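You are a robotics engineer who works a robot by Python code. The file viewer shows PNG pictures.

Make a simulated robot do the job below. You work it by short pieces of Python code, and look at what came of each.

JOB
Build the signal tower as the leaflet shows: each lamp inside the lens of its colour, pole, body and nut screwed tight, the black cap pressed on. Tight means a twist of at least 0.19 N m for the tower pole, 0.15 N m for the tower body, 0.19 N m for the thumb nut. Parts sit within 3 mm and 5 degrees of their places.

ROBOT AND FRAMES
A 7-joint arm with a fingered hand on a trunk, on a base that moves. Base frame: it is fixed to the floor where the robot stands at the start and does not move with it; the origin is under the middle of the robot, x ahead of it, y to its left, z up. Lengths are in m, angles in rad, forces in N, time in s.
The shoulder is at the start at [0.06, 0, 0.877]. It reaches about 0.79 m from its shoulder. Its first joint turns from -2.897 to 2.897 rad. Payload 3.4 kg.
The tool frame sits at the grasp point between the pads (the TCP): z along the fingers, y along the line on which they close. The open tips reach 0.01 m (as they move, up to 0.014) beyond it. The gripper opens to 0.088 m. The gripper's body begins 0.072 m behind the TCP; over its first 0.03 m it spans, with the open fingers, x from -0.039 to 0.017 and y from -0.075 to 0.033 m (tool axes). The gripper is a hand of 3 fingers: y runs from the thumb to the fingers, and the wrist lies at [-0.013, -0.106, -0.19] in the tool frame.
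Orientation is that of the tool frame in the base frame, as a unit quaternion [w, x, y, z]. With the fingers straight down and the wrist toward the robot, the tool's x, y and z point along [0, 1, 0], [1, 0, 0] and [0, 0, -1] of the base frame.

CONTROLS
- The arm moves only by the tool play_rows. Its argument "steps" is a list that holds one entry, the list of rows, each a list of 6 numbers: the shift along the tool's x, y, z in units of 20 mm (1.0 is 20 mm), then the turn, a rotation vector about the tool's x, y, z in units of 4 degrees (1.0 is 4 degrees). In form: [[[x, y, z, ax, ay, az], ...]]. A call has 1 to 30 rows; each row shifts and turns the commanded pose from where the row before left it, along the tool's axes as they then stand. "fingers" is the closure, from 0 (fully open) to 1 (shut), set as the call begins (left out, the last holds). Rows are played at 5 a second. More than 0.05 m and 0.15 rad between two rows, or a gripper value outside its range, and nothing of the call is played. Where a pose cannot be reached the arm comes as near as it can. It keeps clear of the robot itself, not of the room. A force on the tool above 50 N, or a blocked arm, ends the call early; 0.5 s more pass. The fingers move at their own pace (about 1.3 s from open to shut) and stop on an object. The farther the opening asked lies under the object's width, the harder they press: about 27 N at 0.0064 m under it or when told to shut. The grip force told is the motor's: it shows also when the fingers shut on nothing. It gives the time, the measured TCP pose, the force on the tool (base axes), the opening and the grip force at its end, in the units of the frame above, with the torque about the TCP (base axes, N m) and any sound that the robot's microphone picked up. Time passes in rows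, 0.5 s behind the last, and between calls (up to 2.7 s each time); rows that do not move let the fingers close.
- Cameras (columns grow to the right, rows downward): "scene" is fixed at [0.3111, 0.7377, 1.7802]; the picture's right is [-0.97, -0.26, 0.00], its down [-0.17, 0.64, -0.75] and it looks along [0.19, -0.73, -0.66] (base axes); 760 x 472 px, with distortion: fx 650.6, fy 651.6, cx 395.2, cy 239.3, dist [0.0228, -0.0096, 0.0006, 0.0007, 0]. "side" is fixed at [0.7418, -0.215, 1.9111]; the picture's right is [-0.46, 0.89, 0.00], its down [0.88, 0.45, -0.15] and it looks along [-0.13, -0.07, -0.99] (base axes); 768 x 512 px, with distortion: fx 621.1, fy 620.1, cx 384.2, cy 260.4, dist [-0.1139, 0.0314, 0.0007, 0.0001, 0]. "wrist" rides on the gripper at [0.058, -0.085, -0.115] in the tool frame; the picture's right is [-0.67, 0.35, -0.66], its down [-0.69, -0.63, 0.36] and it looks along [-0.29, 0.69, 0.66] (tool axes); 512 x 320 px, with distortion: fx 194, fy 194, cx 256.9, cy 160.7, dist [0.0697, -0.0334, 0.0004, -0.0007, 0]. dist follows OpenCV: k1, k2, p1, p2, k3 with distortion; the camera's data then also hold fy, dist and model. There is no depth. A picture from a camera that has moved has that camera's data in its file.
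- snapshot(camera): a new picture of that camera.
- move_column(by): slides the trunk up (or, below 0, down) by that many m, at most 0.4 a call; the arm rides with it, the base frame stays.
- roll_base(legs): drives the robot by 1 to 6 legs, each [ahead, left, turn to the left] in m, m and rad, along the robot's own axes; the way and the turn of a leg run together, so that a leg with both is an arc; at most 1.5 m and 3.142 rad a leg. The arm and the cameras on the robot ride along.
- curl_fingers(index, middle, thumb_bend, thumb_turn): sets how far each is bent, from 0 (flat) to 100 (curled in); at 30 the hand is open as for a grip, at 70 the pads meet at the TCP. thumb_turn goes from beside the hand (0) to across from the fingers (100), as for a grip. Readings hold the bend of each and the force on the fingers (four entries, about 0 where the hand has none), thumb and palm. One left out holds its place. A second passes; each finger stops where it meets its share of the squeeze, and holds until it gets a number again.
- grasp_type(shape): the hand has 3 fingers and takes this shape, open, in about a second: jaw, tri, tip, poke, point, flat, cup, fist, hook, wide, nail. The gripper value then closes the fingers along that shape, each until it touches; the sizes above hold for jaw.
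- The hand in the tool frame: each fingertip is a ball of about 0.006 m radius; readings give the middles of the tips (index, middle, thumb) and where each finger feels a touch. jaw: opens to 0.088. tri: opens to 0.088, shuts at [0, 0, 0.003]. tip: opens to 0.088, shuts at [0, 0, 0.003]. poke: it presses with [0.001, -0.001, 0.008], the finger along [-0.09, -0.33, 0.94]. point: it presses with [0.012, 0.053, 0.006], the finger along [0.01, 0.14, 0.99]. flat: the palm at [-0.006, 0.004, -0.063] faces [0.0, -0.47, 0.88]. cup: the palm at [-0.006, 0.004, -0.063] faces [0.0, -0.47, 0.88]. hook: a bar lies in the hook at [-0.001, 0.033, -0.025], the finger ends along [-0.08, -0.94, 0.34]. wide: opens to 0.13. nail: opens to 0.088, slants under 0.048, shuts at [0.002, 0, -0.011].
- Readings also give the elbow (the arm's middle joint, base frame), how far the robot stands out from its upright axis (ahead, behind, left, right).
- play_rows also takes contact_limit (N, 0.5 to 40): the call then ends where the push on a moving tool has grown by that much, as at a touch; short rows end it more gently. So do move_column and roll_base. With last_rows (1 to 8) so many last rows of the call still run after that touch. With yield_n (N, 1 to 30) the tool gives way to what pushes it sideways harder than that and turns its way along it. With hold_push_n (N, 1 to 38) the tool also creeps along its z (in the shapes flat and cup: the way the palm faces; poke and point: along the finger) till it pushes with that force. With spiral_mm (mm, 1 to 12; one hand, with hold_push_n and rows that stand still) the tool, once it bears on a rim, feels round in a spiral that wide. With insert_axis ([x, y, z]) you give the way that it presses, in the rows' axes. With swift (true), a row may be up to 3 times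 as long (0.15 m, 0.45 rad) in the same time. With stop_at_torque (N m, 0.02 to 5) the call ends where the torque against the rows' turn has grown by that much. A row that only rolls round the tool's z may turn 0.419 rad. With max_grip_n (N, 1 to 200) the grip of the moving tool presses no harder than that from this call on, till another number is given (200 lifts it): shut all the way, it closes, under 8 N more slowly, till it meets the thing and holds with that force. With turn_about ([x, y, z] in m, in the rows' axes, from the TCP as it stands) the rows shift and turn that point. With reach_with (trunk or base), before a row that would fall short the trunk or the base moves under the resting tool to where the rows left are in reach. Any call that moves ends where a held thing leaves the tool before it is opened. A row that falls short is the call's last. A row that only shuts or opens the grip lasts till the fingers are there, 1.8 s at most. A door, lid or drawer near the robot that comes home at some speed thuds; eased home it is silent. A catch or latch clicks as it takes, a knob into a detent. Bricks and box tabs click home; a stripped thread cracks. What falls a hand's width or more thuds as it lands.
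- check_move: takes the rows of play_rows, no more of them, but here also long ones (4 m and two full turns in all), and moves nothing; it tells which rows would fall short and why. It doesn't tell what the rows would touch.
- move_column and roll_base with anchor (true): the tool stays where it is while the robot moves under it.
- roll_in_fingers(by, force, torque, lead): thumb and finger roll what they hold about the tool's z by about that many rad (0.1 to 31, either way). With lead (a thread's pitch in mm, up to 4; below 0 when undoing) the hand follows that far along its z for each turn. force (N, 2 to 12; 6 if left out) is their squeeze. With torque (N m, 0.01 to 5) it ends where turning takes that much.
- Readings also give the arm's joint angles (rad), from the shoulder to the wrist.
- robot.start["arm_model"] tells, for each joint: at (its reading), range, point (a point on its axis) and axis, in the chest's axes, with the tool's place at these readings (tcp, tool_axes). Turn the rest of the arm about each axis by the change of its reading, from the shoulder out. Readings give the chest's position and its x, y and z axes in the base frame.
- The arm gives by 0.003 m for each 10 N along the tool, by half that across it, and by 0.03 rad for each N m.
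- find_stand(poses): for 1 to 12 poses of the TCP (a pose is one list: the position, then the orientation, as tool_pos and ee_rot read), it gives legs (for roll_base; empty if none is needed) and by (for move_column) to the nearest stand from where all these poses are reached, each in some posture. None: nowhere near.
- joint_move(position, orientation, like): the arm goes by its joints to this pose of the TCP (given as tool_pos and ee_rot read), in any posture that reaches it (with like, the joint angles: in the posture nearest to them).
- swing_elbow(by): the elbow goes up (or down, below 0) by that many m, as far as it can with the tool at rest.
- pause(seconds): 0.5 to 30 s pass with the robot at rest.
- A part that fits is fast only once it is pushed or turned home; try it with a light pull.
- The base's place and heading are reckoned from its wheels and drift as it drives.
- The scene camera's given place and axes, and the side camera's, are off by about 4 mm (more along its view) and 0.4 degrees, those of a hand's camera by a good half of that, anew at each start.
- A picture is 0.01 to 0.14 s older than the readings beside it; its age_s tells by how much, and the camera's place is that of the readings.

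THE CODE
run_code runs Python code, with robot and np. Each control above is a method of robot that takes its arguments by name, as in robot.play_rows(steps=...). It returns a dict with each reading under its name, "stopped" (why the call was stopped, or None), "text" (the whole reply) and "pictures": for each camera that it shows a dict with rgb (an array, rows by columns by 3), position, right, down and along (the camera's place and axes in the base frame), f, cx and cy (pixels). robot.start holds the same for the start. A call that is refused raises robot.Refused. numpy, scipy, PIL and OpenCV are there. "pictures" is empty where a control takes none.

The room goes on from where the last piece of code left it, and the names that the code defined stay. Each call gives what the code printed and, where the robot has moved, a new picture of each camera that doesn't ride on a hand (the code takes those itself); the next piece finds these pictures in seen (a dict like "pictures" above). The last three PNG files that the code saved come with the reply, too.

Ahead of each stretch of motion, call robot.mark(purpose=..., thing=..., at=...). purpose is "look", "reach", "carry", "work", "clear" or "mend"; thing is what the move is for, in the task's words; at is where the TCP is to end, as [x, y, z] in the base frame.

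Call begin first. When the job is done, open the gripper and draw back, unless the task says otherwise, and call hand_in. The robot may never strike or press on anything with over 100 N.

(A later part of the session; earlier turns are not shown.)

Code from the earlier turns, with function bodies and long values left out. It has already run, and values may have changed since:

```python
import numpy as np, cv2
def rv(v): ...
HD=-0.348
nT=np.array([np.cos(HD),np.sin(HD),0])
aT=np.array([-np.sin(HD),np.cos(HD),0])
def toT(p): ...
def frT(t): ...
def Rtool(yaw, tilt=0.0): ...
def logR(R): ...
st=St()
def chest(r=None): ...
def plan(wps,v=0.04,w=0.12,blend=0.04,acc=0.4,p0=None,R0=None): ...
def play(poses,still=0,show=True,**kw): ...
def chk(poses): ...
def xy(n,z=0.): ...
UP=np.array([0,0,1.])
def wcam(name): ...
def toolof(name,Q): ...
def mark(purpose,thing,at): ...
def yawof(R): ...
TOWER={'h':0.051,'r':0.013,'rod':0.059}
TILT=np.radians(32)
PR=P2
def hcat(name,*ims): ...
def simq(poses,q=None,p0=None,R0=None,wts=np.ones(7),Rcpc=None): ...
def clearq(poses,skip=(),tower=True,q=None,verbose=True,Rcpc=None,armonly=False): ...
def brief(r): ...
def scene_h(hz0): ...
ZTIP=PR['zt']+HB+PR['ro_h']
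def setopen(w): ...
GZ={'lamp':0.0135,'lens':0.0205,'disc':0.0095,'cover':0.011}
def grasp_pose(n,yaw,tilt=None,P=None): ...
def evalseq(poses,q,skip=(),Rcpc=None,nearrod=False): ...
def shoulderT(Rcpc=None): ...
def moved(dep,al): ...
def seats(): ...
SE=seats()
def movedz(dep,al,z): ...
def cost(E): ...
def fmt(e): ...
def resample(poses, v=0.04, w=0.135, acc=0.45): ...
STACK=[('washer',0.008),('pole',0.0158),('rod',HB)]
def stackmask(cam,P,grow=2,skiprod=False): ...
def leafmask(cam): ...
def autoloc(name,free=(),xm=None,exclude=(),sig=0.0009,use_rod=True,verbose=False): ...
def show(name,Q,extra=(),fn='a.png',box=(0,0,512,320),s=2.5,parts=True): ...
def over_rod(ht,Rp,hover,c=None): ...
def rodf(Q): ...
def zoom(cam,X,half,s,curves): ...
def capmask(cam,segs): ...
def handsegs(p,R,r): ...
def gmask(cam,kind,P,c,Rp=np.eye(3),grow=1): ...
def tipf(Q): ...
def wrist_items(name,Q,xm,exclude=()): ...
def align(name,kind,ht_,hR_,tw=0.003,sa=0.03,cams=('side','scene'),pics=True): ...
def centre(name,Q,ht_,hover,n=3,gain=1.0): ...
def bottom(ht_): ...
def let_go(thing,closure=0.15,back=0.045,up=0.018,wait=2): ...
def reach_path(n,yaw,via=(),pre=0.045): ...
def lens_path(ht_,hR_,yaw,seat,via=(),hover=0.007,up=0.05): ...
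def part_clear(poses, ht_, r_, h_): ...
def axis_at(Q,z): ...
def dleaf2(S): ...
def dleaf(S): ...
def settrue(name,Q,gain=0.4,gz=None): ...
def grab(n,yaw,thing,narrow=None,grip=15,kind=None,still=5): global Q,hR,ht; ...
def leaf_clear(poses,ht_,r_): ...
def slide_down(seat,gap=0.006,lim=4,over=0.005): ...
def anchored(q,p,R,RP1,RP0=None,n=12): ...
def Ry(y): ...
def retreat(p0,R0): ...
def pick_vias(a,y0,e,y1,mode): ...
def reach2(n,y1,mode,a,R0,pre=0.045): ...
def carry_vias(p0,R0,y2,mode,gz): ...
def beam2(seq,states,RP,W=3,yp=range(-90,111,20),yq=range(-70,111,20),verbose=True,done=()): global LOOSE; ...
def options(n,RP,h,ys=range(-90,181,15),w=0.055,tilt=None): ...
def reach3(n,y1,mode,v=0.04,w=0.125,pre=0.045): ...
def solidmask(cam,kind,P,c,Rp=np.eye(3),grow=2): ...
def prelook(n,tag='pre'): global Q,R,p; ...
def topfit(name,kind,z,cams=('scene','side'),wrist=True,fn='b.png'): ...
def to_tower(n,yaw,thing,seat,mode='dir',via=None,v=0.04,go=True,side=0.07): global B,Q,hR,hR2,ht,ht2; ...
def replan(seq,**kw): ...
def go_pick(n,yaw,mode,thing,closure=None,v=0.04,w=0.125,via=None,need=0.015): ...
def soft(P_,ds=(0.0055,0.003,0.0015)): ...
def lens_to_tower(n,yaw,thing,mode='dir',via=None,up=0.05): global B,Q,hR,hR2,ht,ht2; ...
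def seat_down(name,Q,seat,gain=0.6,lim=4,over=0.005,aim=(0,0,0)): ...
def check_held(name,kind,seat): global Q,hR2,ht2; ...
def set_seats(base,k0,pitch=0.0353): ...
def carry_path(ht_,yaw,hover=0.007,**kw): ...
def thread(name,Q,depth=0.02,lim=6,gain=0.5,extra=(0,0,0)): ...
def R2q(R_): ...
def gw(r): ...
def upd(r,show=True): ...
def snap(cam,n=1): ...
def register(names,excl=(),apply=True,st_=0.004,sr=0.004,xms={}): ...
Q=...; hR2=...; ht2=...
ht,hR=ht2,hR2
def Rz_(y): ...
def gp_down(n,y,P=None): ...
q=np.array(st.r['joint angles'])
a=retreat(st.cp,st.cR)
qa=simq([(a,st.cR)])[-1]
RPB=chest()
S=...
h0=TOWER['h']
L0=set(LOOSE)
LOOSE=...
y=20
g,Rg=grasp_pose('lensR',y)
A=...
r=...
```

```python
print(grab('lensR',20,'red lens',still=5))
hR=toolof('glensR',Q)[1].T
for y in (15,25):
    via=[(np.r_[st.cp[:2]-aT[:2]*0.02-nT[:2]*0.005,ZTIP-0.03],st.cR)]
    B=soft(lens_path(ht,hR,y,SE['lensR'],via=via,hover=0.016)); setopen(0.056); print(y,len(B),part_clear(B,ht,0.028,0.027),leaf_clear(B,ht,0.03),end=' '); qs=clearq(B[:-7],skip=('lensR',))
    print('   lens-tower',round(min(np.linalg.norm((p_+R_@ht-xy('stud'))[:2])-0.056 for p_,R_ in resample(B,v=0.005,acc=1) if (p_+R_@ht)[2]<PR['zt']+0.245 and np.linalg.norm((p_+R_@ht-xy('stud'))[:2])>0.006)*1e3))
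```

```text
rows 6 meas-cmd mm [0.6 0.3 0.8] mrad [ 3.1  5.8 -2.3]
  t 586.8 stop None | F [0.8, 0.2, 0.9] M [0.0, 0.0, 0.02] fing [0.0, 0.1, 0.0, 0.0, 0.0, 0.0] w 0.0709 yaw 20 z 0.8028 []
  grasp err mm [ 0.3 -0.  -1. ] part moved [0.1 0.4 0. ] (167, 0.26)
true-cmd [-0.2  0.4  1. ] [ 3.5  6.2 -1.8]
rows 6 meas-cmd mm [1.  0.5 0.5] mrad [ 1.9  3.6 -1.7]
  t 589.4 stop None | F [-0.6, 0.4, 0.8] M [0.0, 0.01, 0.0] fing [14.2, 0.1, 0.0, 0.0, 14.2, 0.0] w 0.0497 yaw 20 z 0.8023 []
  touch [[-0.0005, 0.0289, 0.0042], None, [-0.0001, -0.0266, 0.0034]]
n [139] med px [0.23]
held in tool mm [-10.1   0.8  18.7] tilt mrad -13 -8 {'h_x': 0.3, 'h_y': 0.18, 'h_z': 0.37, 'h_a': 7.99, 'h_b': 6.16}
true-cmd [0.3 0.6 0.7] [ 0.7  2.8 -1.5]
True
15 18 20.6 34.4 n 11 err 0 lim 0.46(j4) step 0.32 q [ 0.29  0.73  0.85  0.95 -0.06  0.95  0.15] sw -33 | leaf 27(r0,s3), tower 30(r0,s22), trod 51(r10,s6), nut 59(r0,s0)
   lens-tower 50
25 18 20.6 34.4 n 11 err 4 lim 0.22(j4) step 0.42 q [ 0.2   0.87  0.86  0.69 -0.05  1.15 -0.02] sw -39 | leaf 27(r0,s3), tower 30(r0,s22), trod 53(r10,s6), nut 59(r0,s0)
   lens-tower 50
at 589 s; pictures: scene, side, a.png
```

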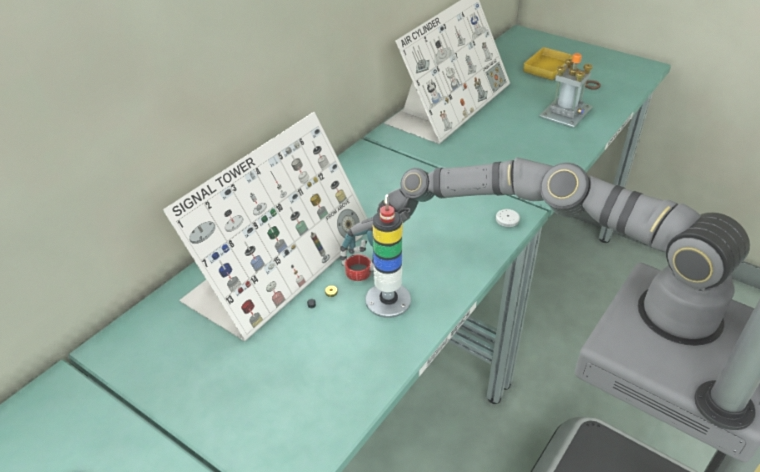

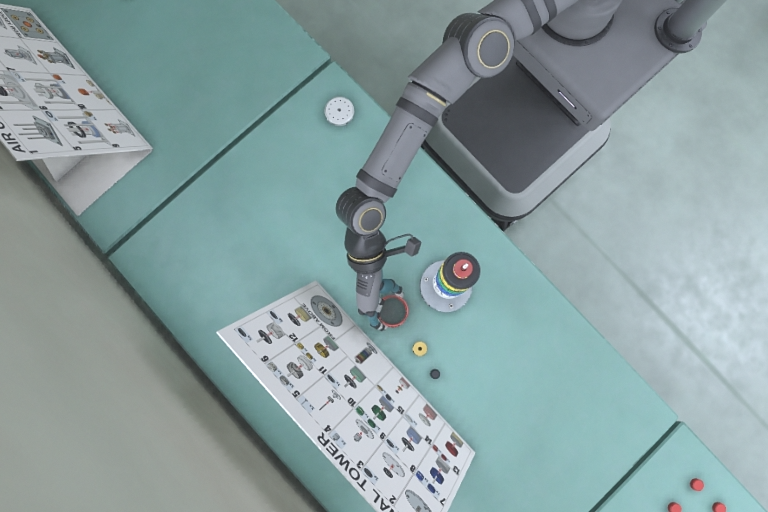

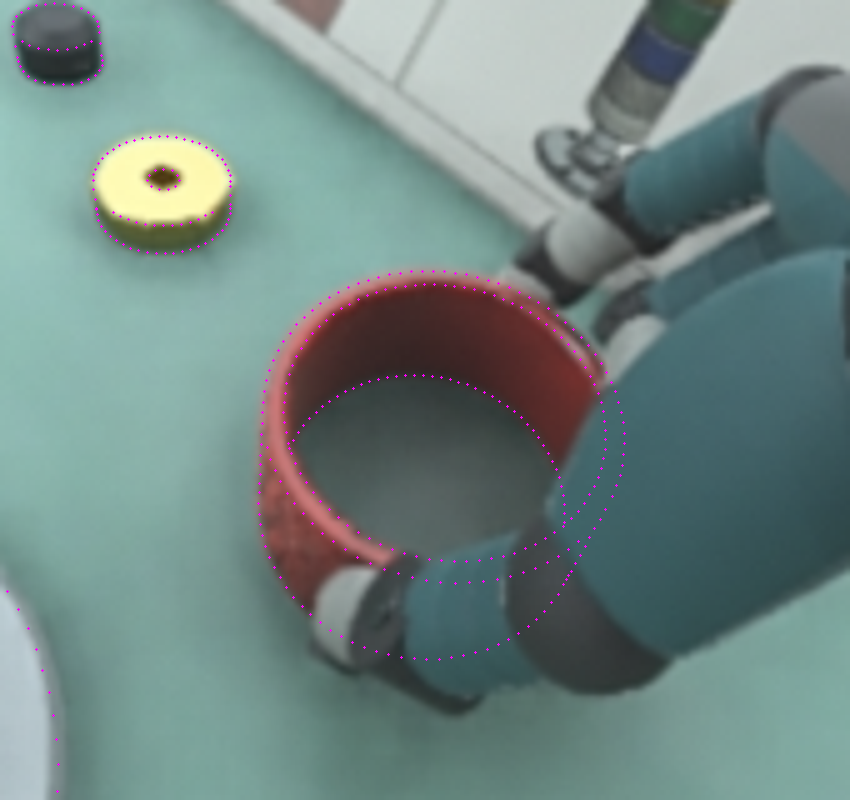

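```python
def lens_path(ht_,hR_,yaw,seat,via=(),hover=0.007,up=0.05):
    Rp=Rtool(HD+np.radians(yaw),TILT); Rp=rv(np.cross(Rp@hR_[:,2],UP))@Rp
    h=over_rod(ht_,Rp,0.0,axis_at(PR,seat)[:2]); d=(via[-1][0] if len(via) else st.cp)-h; d[2]=0; d/=np.linalg.norm(d)
    e=np.r_[h[:2],PR['zt']+seat+hover-(Rp@ht_)[2]]
    return plan([(st.cp+UP*up,st.cR)]+list(via)+[(h+UP*0.035+d*0.08,Rp),(h+UP*0.035,Rp),(h,Rp),(e,Rp)],v=0.036,w=0.125,blend=0.035)
via=[(frT([0.225,0.40,0.93]),Ry(18)),(frT([0.185,0.385,1.03]),Ry(15))]
B=soft(lens_path(ht,hR,15,SE['lensR'],via=via,hover=0.016)); qs=clearq(B[:-7],skip=('lensR',))
lt=min(np.linalg.norm((p_+R_@ht-xy('stud'))[:2])-0.056 for p_,R_ in resample(B,v=0.005,acc=1) if (p_+R_@ht)[2]<PR['zt']+0.245 and np.linalg.norm((p_+R_@ht-xy('stud'))[:2])>0.006); print('lens-tower',lt)
if lt>0.025: print(lens_to_tower('lensR',15,'red lens',via=via))
```

```text
n 11 err 0 lim 0.62(j2) step 0.12 q [0.49 0.63 0.94 1.16 0.01 0.9  0.09] sw -32 | leaf 27(r0,s3), tower 30(r0,s22), trod 55(r0,s22), nut 59(r0,s0)
lens-tower 0.036928972870984296
18 part-rod 20.4 part-leaf 31.4
n 12 err 0 lim 0.62(j2) step 0.12 q [0.46 0.57 0.95 1.24 0.01 0.83 0.15] sw -29 | leaf 27(r0,s3), tower 30(r0,s22), trod 53(r11,s6), nut 59(r0,s0)
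n 6 err 0 lim 1.09(j4) step 0.11 q [0.49 0.62 0.95 1.47 0.01 0.59 0.09] sw -30 | trod 36(r5,s14), tower 49(r5,s14), leaf 225(r5,s3), nut 243(r5,s0)
every row is in reach
rows 18 meas-cmd mm [-1.8 -0.4 -0.7] mrad [-2.9 -4.1  5.3]
  t 593.7 stop None | F [0.5, -0.7, -0.4] M [-0.03, -0.01, 0.01] fing [14.2, 0.0, 0.1, 0.0, 14.2, 0.0] w 0.0497 yaw 15 z 1.0288 []
[[-0.0004, 0.0286, 0.0042], None, [0.0014, -0.0272, 0.0032]] [0.501, 0.635, 0.96, 1.473, 0.0, 0.585, 0.084]
n [141] med px [0.25]
held in tool mm [-9.3  1.2 19. ] tilt mrad 3 -12 {'h_x': 0.37, 'h_y': 0.15, 'h_z': 0.46, 'h_a': 6.61, 'h_b': 5.07}
n [0, 0, 60, 13, 141, 124, 121, 0] med px [None, None, 0.26, 0.34, 0.25, 0.2, 0.41, None]
held-tip mm [ -0.9   0.9 -49.1] tilt 4 -11 tower -2.0 0.0 in tool [-9.1  1.1 18.8] sd {'h_x': 0.29, 'h_y': 0.31, 'h_a': 5.38, 'h_b': 4.77, 'tw_a': 1.0, 'tw_b': 1.0}
true-cmd [-1.3  0.2  0.6] off seat [-0.9  1.   7. ]
True
at 594 s; pictures: scene, side, a.png
```

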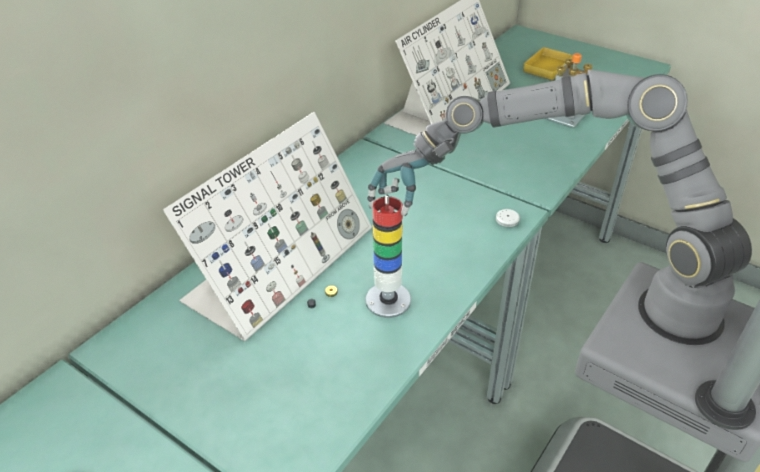

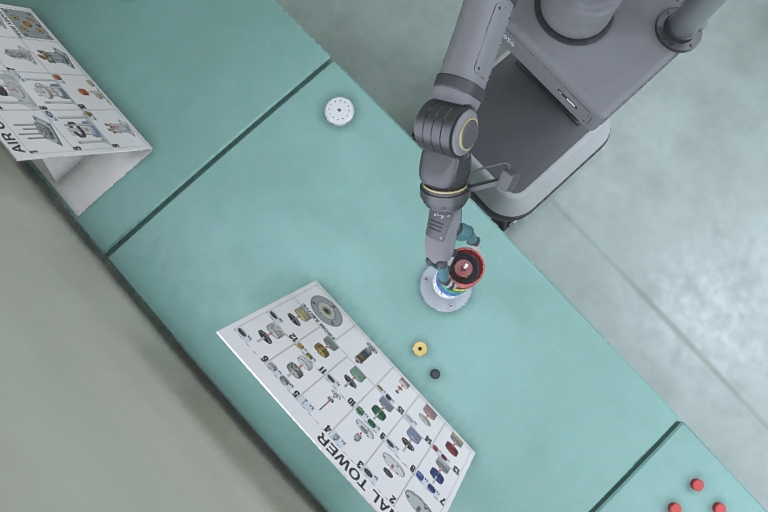

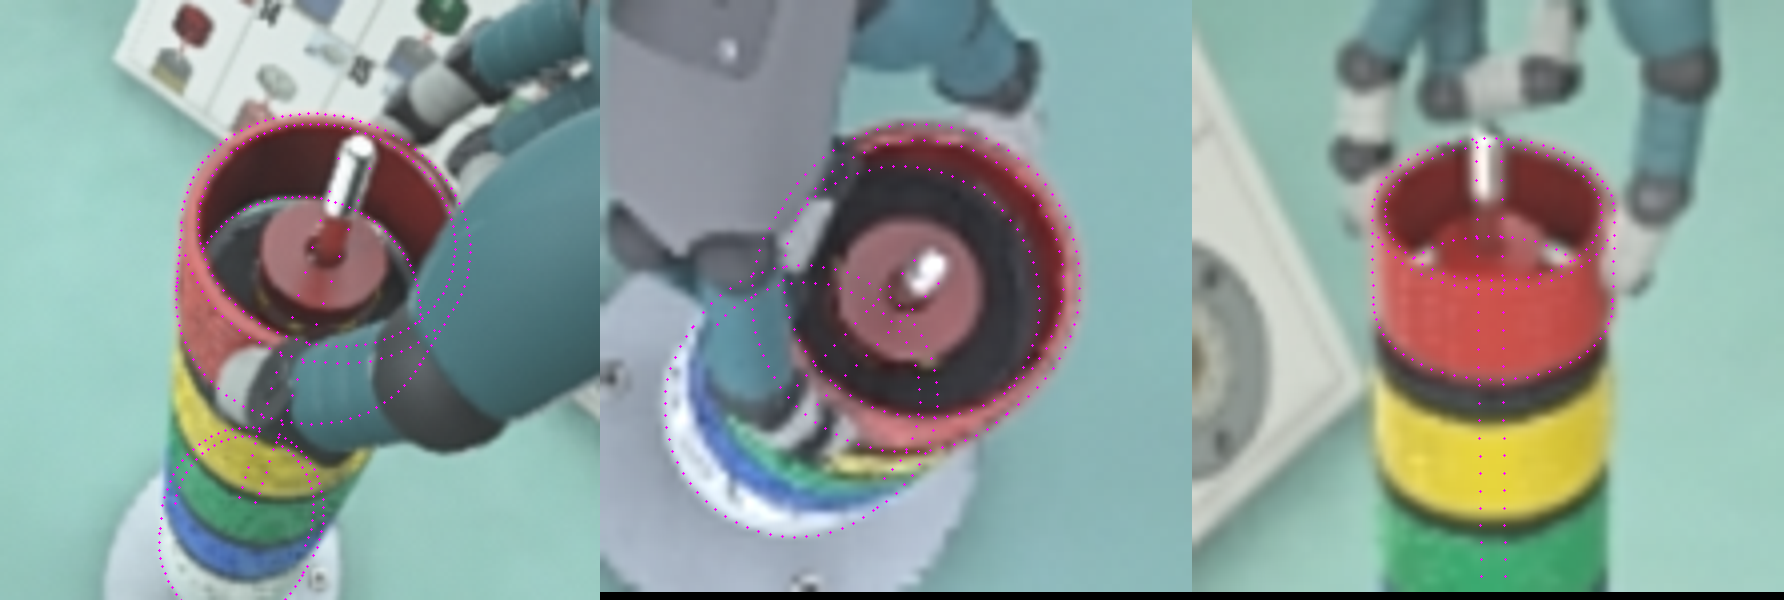

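```python
ht,hR=ht2,hR2
r=seat_down('olensR',Q,SE['lensR'],gain=0.45,aim=(-0.0001,-0.0001,0))
off=check_held('dlensR','lens',SE['lensR'])
```

```text
true-cmd [-1.3  0.2  0.6] [-3.8 -5.4  4.4]
  shift [ 0.1 -1.   0. ]
rows 11 meas-cmd mm [ 0.3 -0.4  5.8] mrad [ 2.3 -1.4  4.5]
  t 596.2 stop stopped in row 10: the force on the tool changed by as much as was asked; the commanded pose now lies on the row's line, as far along as the tool got | F [0.5, 0.4, 1.5] M [0.01, -0.02, -0.02] fing [14.5, 0.0, 0.0, 0.0, 14.6, 0.1] w 0.0503 yaw 15 z 1.023 []
  bottom 220.7 seat 220.9 [[0.0006, 0.029, 0.0037], None, [0.0006, -0.0273, 0.003]]
n [132] med px [0.31]
held in tool mm [-9.3  0.9 18.9] tilt mrad 0 2 {'h_x': 0.43, 'h_y': 0.23, 'h_z': 0.5, 'h_a': 9.93, 'h_b': 7.98}
n [0, 0, 60, 14, 132, 116, 125, 0] med px [None, None, 0.27, 0.12, 0.33, 0.15, 0.43, None]
held-tip mm [ -0.9  -0.2 -55.9] tilt 5 5 tower -2.0 0.0 in tool [-9.2  0.8 19. ] sd {'h_x': 0.3, 'h_y': 0.32, 'h_a': 6.99, 'h_b': 6.25, 'tw_a': 1.0, 'tw_b': 1.0}
off seat [-0.9 -0.1  0.1]
at 596 s; pictures: scene, side, a.png
```

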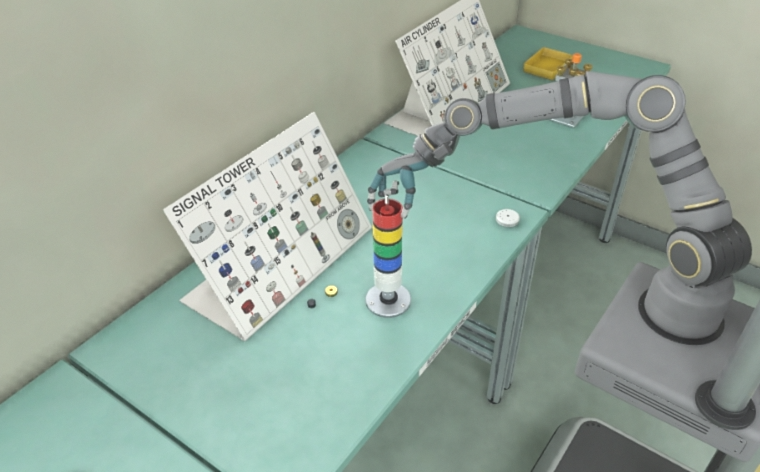

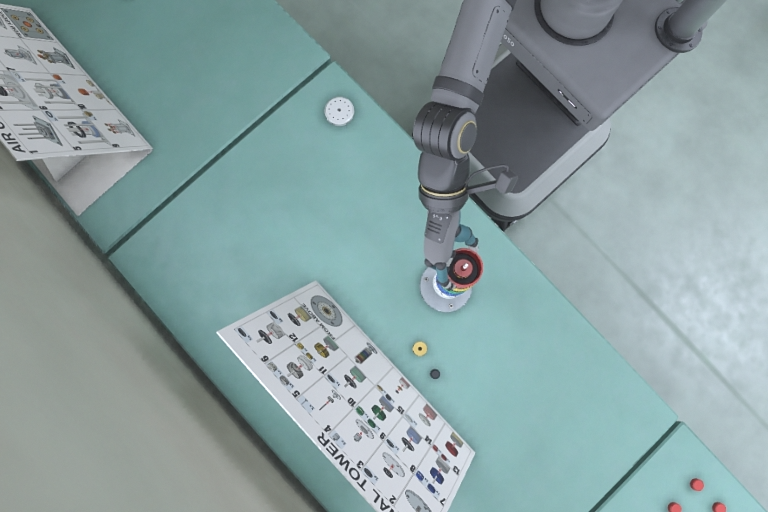

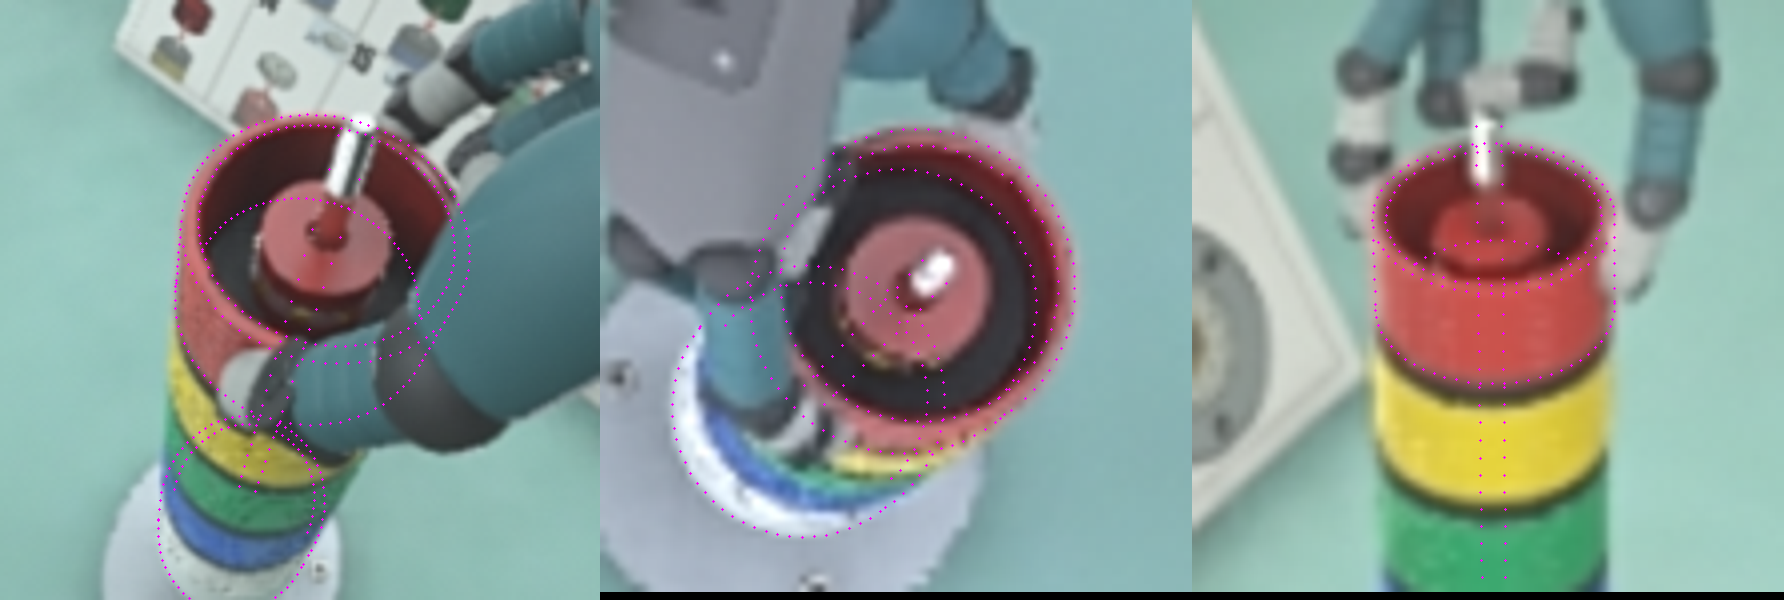

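```python
settrue('dlensR',Q,gz=0.8); STACK.append(('lens',0.221)); TOWER['h']=0.249; GZ['cover']=0.0102
r=let_go('red lens',back=0.05,up=0.018)
g,Rg=grasp_pose('cover',-5); A=reach3('cover',-5,'dir'); qs=clearq(A[1:]+[(g,Rg)],skip=('cover',)); print('min q2',min(q_[1] for q_ in qs))
ok=r['stopped'] is None and go_pick('cover',-5,'dir','white cover'); print(ok)
cam=wcam('precover')(Q); hcat('b.png',zoom(cam,xy('cover',0.007),40,10,[]))
```

```text
true-cmd [-0.6 -0.1  0.6] [ 1.5 -1.2  3.5]
rows 6 meas-cmd mm [ 0.8 -0.5 -1. ] mrad [ 1.7 -1.   3.3]
  t 599.1 stop None | F [-0.2, -0.1, -0.3] M [-0.02, 0.01, 0.05] fing [0.0, 0.0, 0.0, 0.1, 0.0, 0.1] w 0.0775 yaw 15 z 1.0404 []
n 12 err 0 lim 0.74(j4) step 0.16 q [ 1.41  1.17  0.92  1.7   0.    0.41 -0.7 ] sw -48 | tower 54(r0,s0), trod 79(r0,s0), leaf 219(r1,s3), nut 261(r0,s0)
min q2 0.6433010032467483
n12 lim 0.74 st 0.13 56:tower q pre [ 1.44  1.05  0.97  1.74  0.03  0.47 -0.64]
every row is in reach
rows 12 meas-cmd mm [-1.7 -0.4 -4. ] mrad [ 1.7 -5.8  2.4]
  t 602.1 stop None | F [0.5, 0.3, 0.7] M [-0.03, 0.0, -0.02] fing [0.0, 0.1, 0.0, 0.0, 0.0, 0.0] w 0.0775 yaw -5 z 0.8327 []
[1.447, 1.068, 0.974, 1.726, 0.024, 0.471, -0.649]
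  fit {'cover': (62, 0.21), 'nut': (30, 0.26), 'stud': (38, 0.34)}
  cover shift mm [-0.5  0.8  0. ]
true-cmd [-1.6  0.4 -2.6] [ 2.9 -5.2  2.8]
True
at 602 s; pictures: scene, side, a.png, b.png
```

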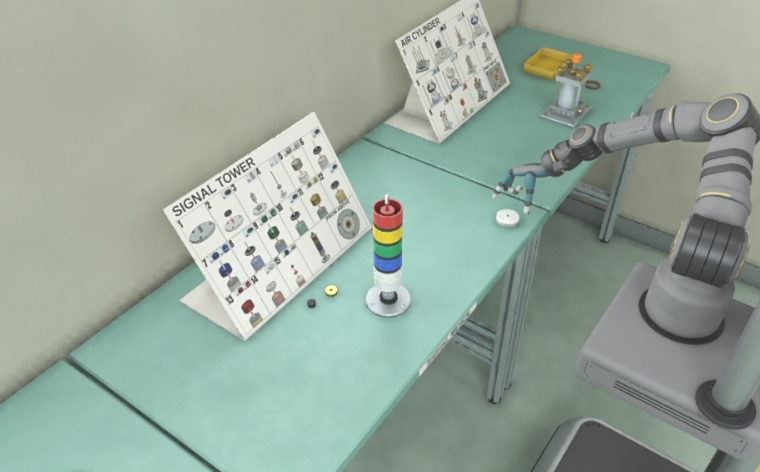

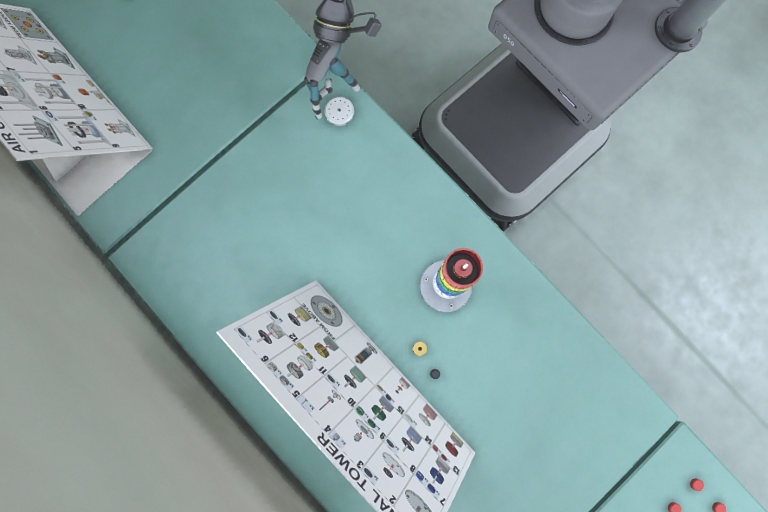

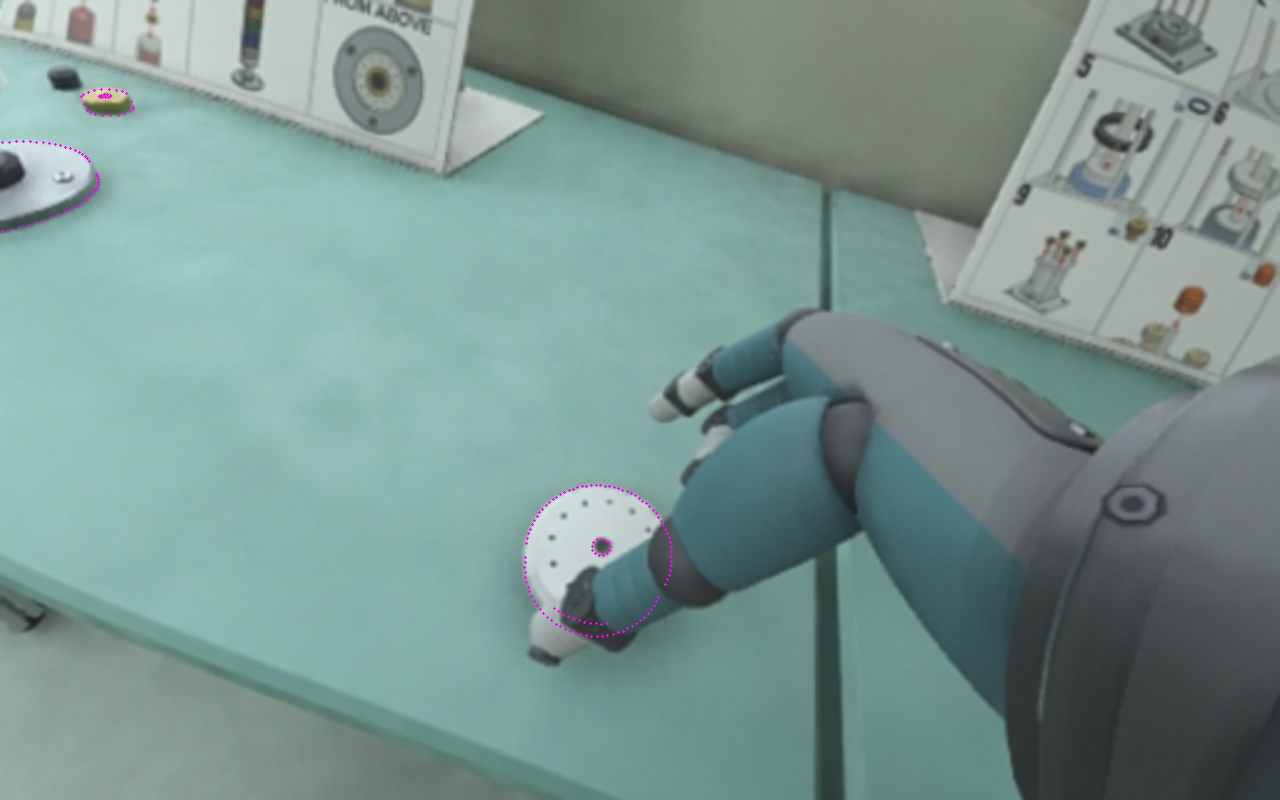

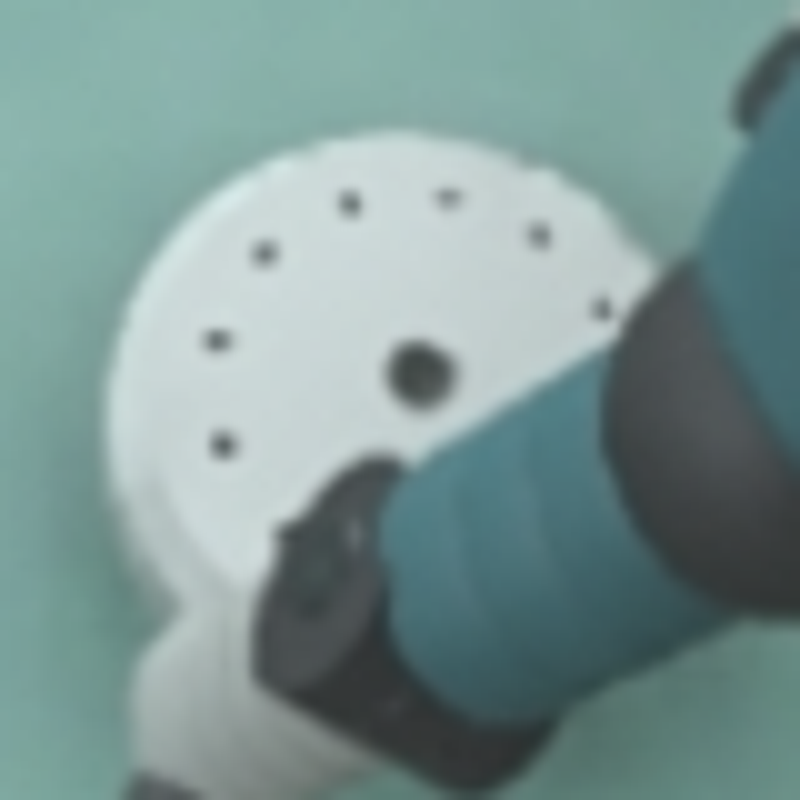

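```python
import inspect
ok=grab('cover',-5,'white cover',still=5); print(ok, st.r['finger forces'], ht*1e3)
```

```text
rows 6 meas-cmd mm [-1.  -1.5 -0.4] mrad [-0.3  4.  -3.8]
  t 603.8 stop None | F [0.0, 0.1, 0.5] M [0.0, 0.02, 0.02] fing [0.0, 0.0, 0.0, 0.1, 0.0, 0.0] w 0.0775 yaw -5 z 0.7913 []
  grasp err mm [-0.1  0.1  0.4] part moved [-1.7 -0.8  0. ] (70, 0.17)
true-cmd [-1.6 -0.9 -0.4] [ 2.   3.4 -3. ]
rows 6 meas-cmd mm [ 0.   0.2 -0.4] mrad [-1.   2.8 -2.8]
  t 606.2 stop None | F [-0.2, -0.3, 0.2] M [0.02, -0.04, -0.02] fing [13.4, 0.0, 0.0, 0.0, 13.6, 0.1] w 0.0506 yaw -5 z 0.7914 []
  touch [[0.001, 0.0236, 0.003], None, [0.0001, -0.0308, 0.0038]]
n [51] med px [0.21]
held in tool mm [-4.3 -4.1  9.2] tilt mrad 6 43 {'h_x': 0.36, 'h_y': 0.2, 'h_z': 0.42, 'h_a': 16.12, 'h_b': 14.35}
true-cmd [-0.5 -0.4 -0.3] [ 0.8  2.2 -2.6]
True [13.4, 0.0, 0.0, 0.0, 13.6, 0.1] [-4.3168 -4.1468  9.1642]
at 606 s; pictures: scene, side, a.png
```

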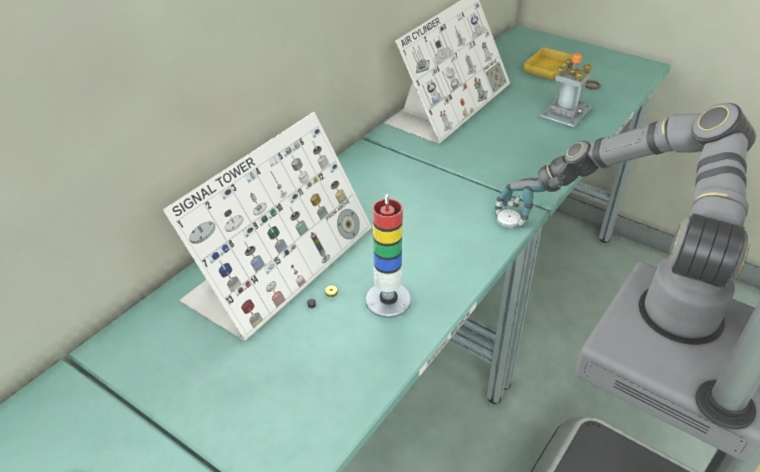

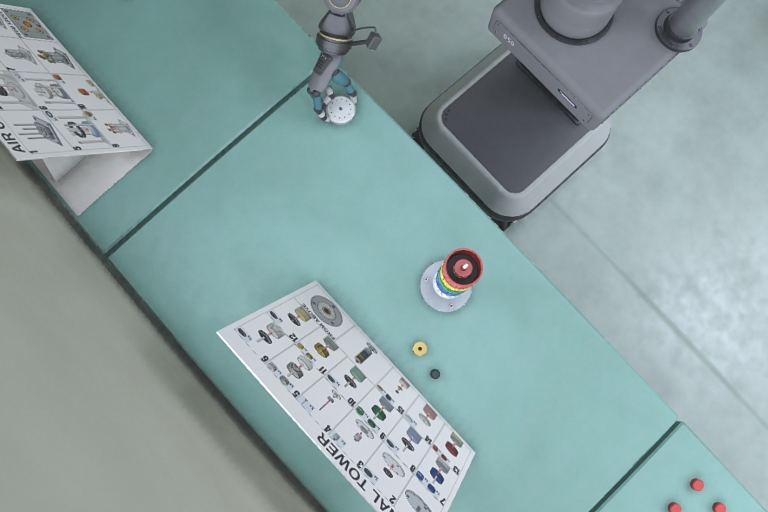

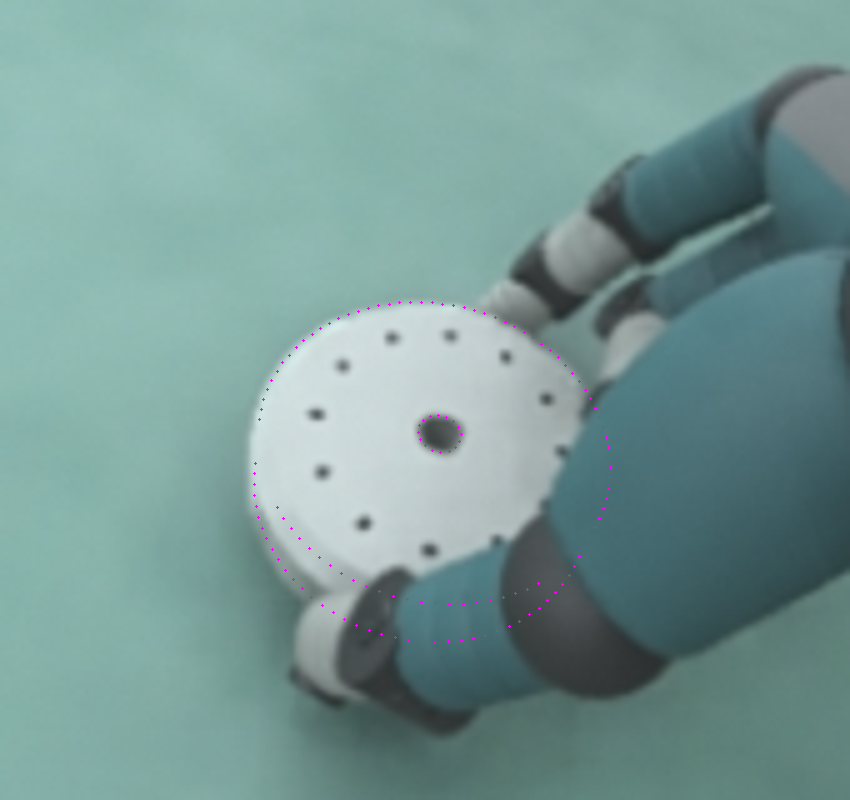

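```python
ok=to_tower('cover',15,'white cover',SE['top4'],side=0.085); print(ok)
```

```text
18 part-rod 33.2 part-leaf 259.1
n 18 err 0 lim 0.72(j4) step 0.16 q [ 0.47  0.62  0.98  1.34 -0.06  0.71  0.18] sw -31 | trod 23(r17,s6), tower 36(r17,s6), leaf 244(r17,s3), nut 286(r17,s0)
every row is in reach
rows 18 meas-cmd mm [ 1.2  1.1 -0.5] mrad [-6.4  1.9 -0.7]
  t 610.2 stop None | F [0.0, 0.3, -0.3] M [-0.01, 0.01, -0.02] fing [13.3, 0.0, 0.0, 0.0, 13.3, 0.1] w 0.0506 yaw 15 z 1.0749 []
[[-0.0006, 0.024, 0.003], None, [0.0007, -0.032, 0.0034]] [0.466, 0.627, 0.986, 1.332, -0.072, 0.716, 0.182]
n [54] med px [0.19]
held in tool mm [-4.4 -4.4  9.8] tilt mrad -9 -3 {'h_x': 0.45, 'h_y': 0.21, 'h_z': 0.6, 'h_a': 14.99, 'h_b': 15.79}
n [0, 0, 41, 6, 54, 58, 77, 0] med px [None, None, 0.22, 0.83, 0.25, 0.37, 0.37, None]
held-tip mm [1.8 1.8 6.2] tilt -13 -9 tower -2.0 0.0 in tool [-4.3 -4.3  9.9] sd {'h_x': 0.36, 'h_y': 0.36, 'h_a': 11.52, 'h_b': 13.16, 'tw_a': 1.0, 'tw_b': 1.0}
true-cmd [ 1.9  1.5 -0.1]
True
at 610 s; pictures: scene, side, a.png
```

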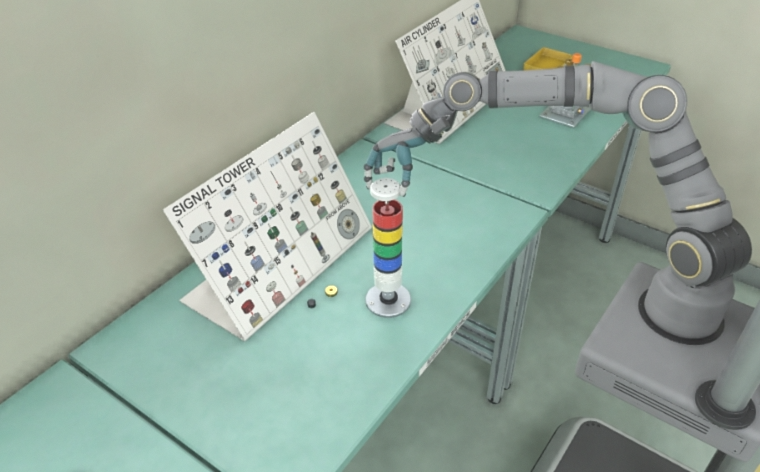

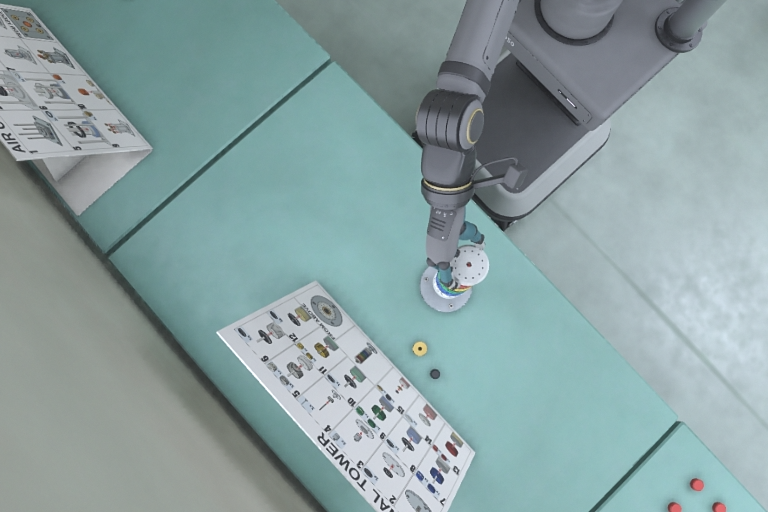

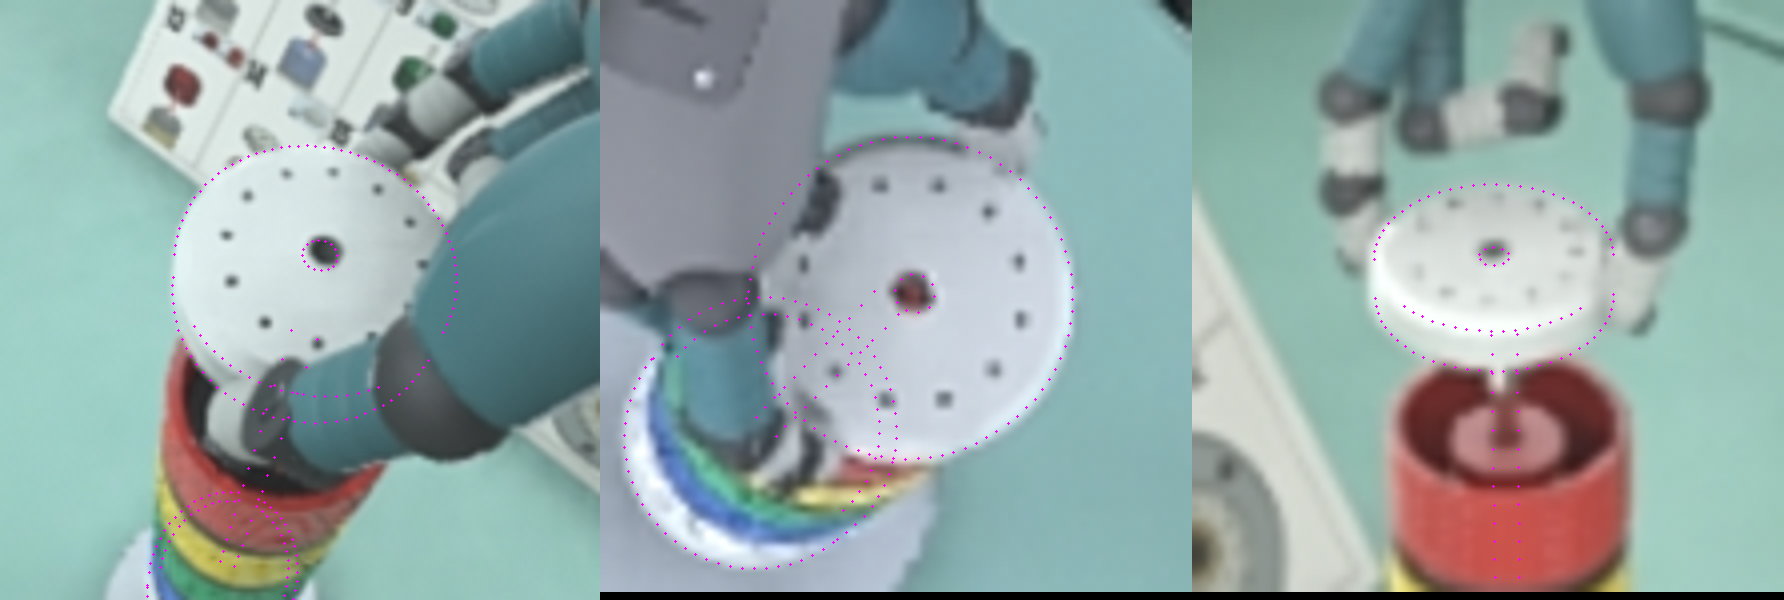

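```python
ht,hR=ht2,hR2; r=thread('ocover',Q,depth=0.012,gain=0.55); print(r['stopped'])
```

```text
true-cmd [ 1.9  1.5 -0.1] [-7.5 -1.1 -1.4]
  shift [-1.  -1.1  0. ]
rows 9 meas-cmd mm [-0.2  0.8 -0.5] mrad [-4.1  1.9  1.2]
  t 612.6 stop None | F [0.4, 0.1, -0.5] M [0.0, 0.02, -0.03] fing [13.1, 0.1, 0.1, 0.0, 13.2, 0.0] w 0.0499 yaw 15 z 1.053 []
  bottom-tip -15.6 [[0.0, 0.024, 0.0026], None, [-0.0006, -0.0317, 0.0028]]
None
at 613 s; pictures: scene, side
```

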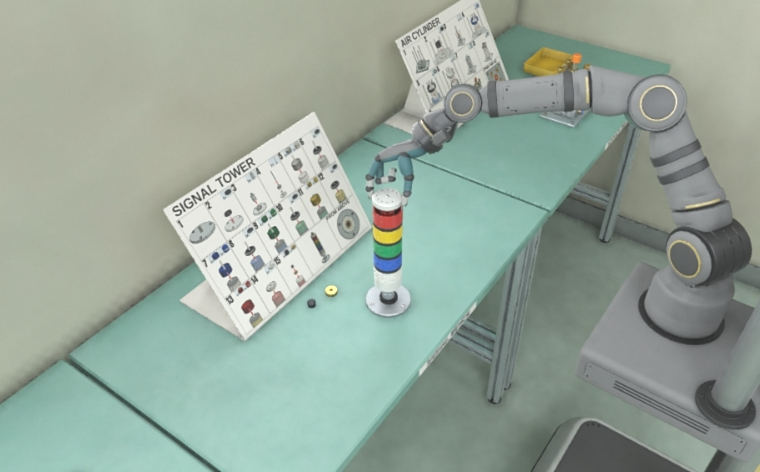

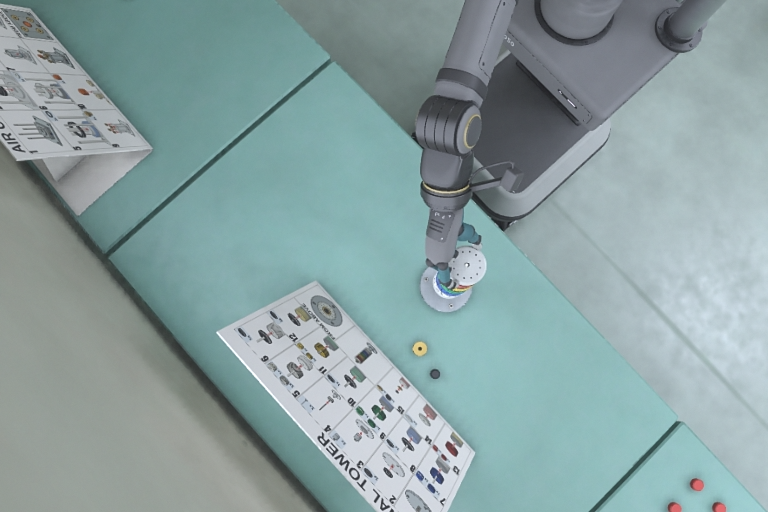

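```python
r=slide_down(SE['top4']); print(r['stopped']); off=check_held('dcover','cover',SE['top4'])
```

```text
rows 2 meas-cmd mm [-0.4 -0.   0.6] mrad [-5.6  0.6  0.8]
  t 613.3 stop None | F [0.2, -1.0, 0.2] M [0.0, -0.01, 0.01] fing [13.1, 0.0, 0.0, 0.1, 13.1, 0.0] w 0.0499 yaw 15 z 1.0445 []
rows 8 meas-cmd mm [-1.2  1.2  3.3] mrad [-3.   0.5  0.9]
  t 615.4 stop stopped in row 8: the force on the tool changed by as much as was asked; the commanded pose now lies on the row's line, as far along as the tool got | F [0.0, -0.4, 0.9] M [-0.01, -0.02, 0.02] fing [13.0, 0.0, 0.0, 0.0, 13.4, 0.0] w 0.0514 yaw 15 z 1.0362 []
  bottom 244.0 seat 245.7 [[0.0005, 0.0237, 0.0032], None, [0.0004, -0.0323, 0.003]]
stopped in row 8: the force on the tool changed by as much as was asked; the commanded pose now lies on the row's line, as far along as the tool got
n [61] med px [0.17]
held in tool mm [-4.3 -4.   9.8] tilt mrad -19 -39 {'h_x': 0.45, 'h_y': 0.22, 'h_z': 0.59, 'h_a': 17.73, 'h_b': 16.8}
n [0, 0, 49, 11, 61, 55, 74, 0] med px [None, None, 0.21, 0.35, 0.15, 0.26, 0.38, None]
held-tip mm [  0.7   0.9 -32.4] tilt -21 -33 tower -2.0 0.0 in tool [-4.2 -4.   9.8] sd {'h_x': 0.36, 'h_y': 0.35, 'h_a': 13.31, 'h_b': 14.67, 'tw_a': 1.0, 'tw_b': 1.0}
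off seat [ 0.7  1.  -1.2]
at 615 s; pictures: scene, side, a.png
```

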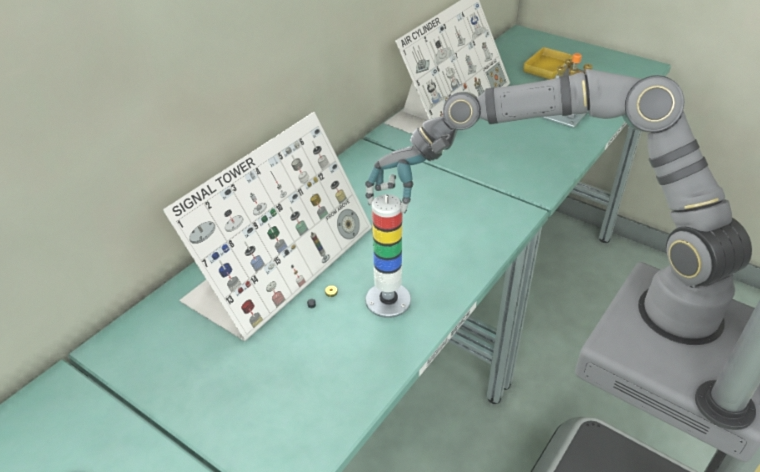

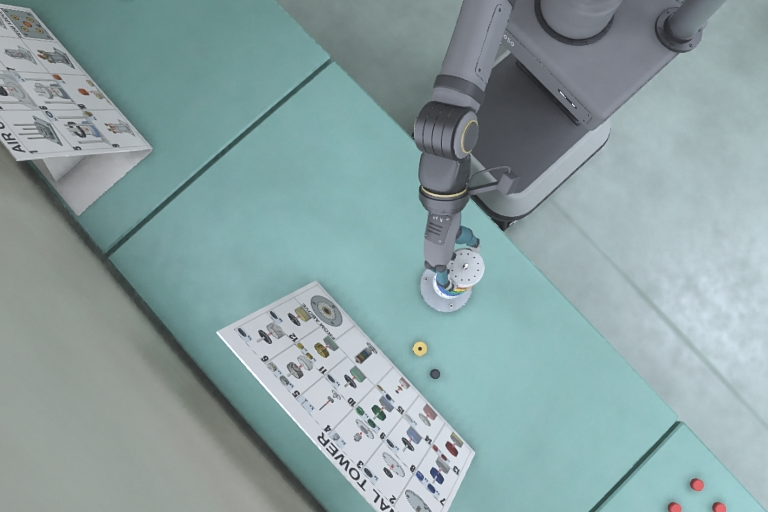

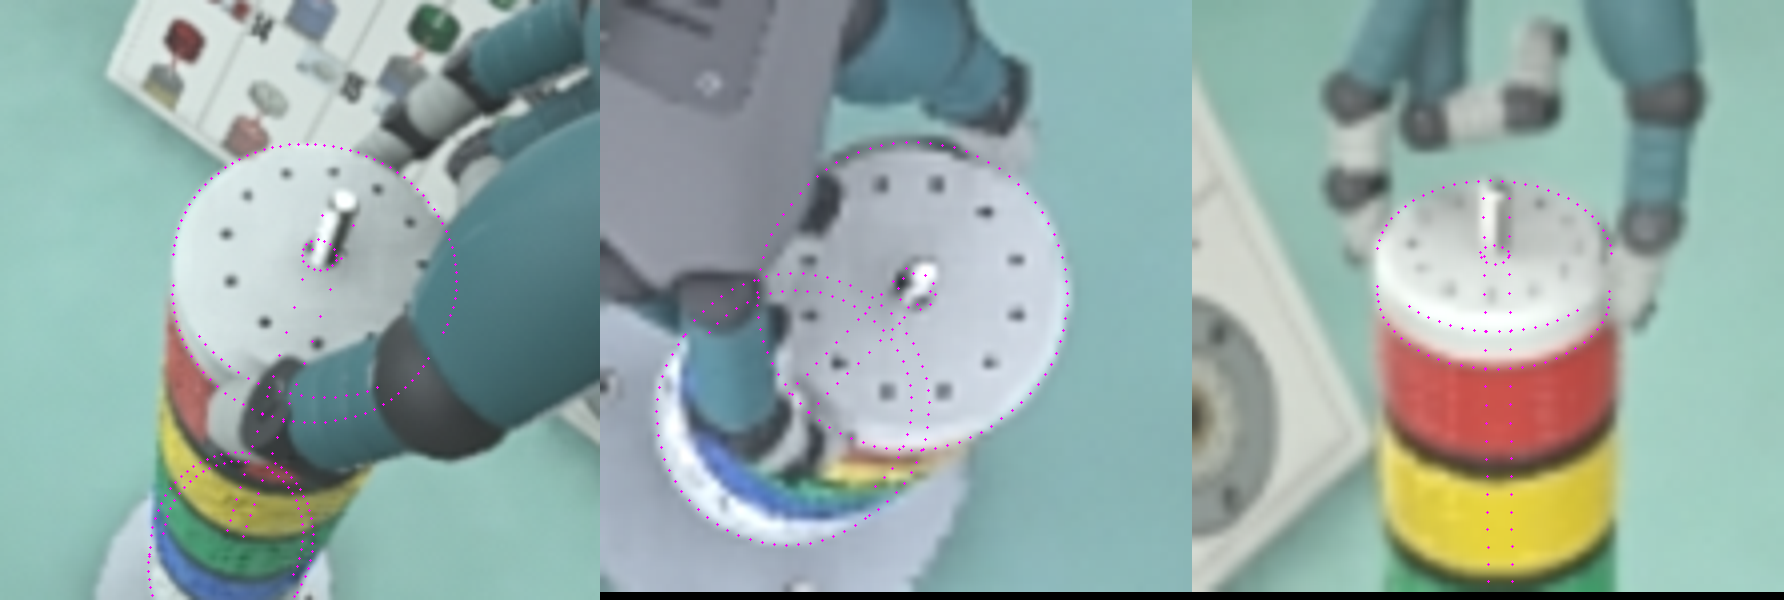

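```python
print(shoulderT(), toT(st.cp), st.r['joint angles'])
```

```text
[-0.3703  0.2657  1.0394] [0.1492 0.4749 1.0362] [0.485, 0.656, 0.976, 1.424, -0.068, 0.614, 0.143]
at 615 s; pictures: none, as the robot has not moved
```

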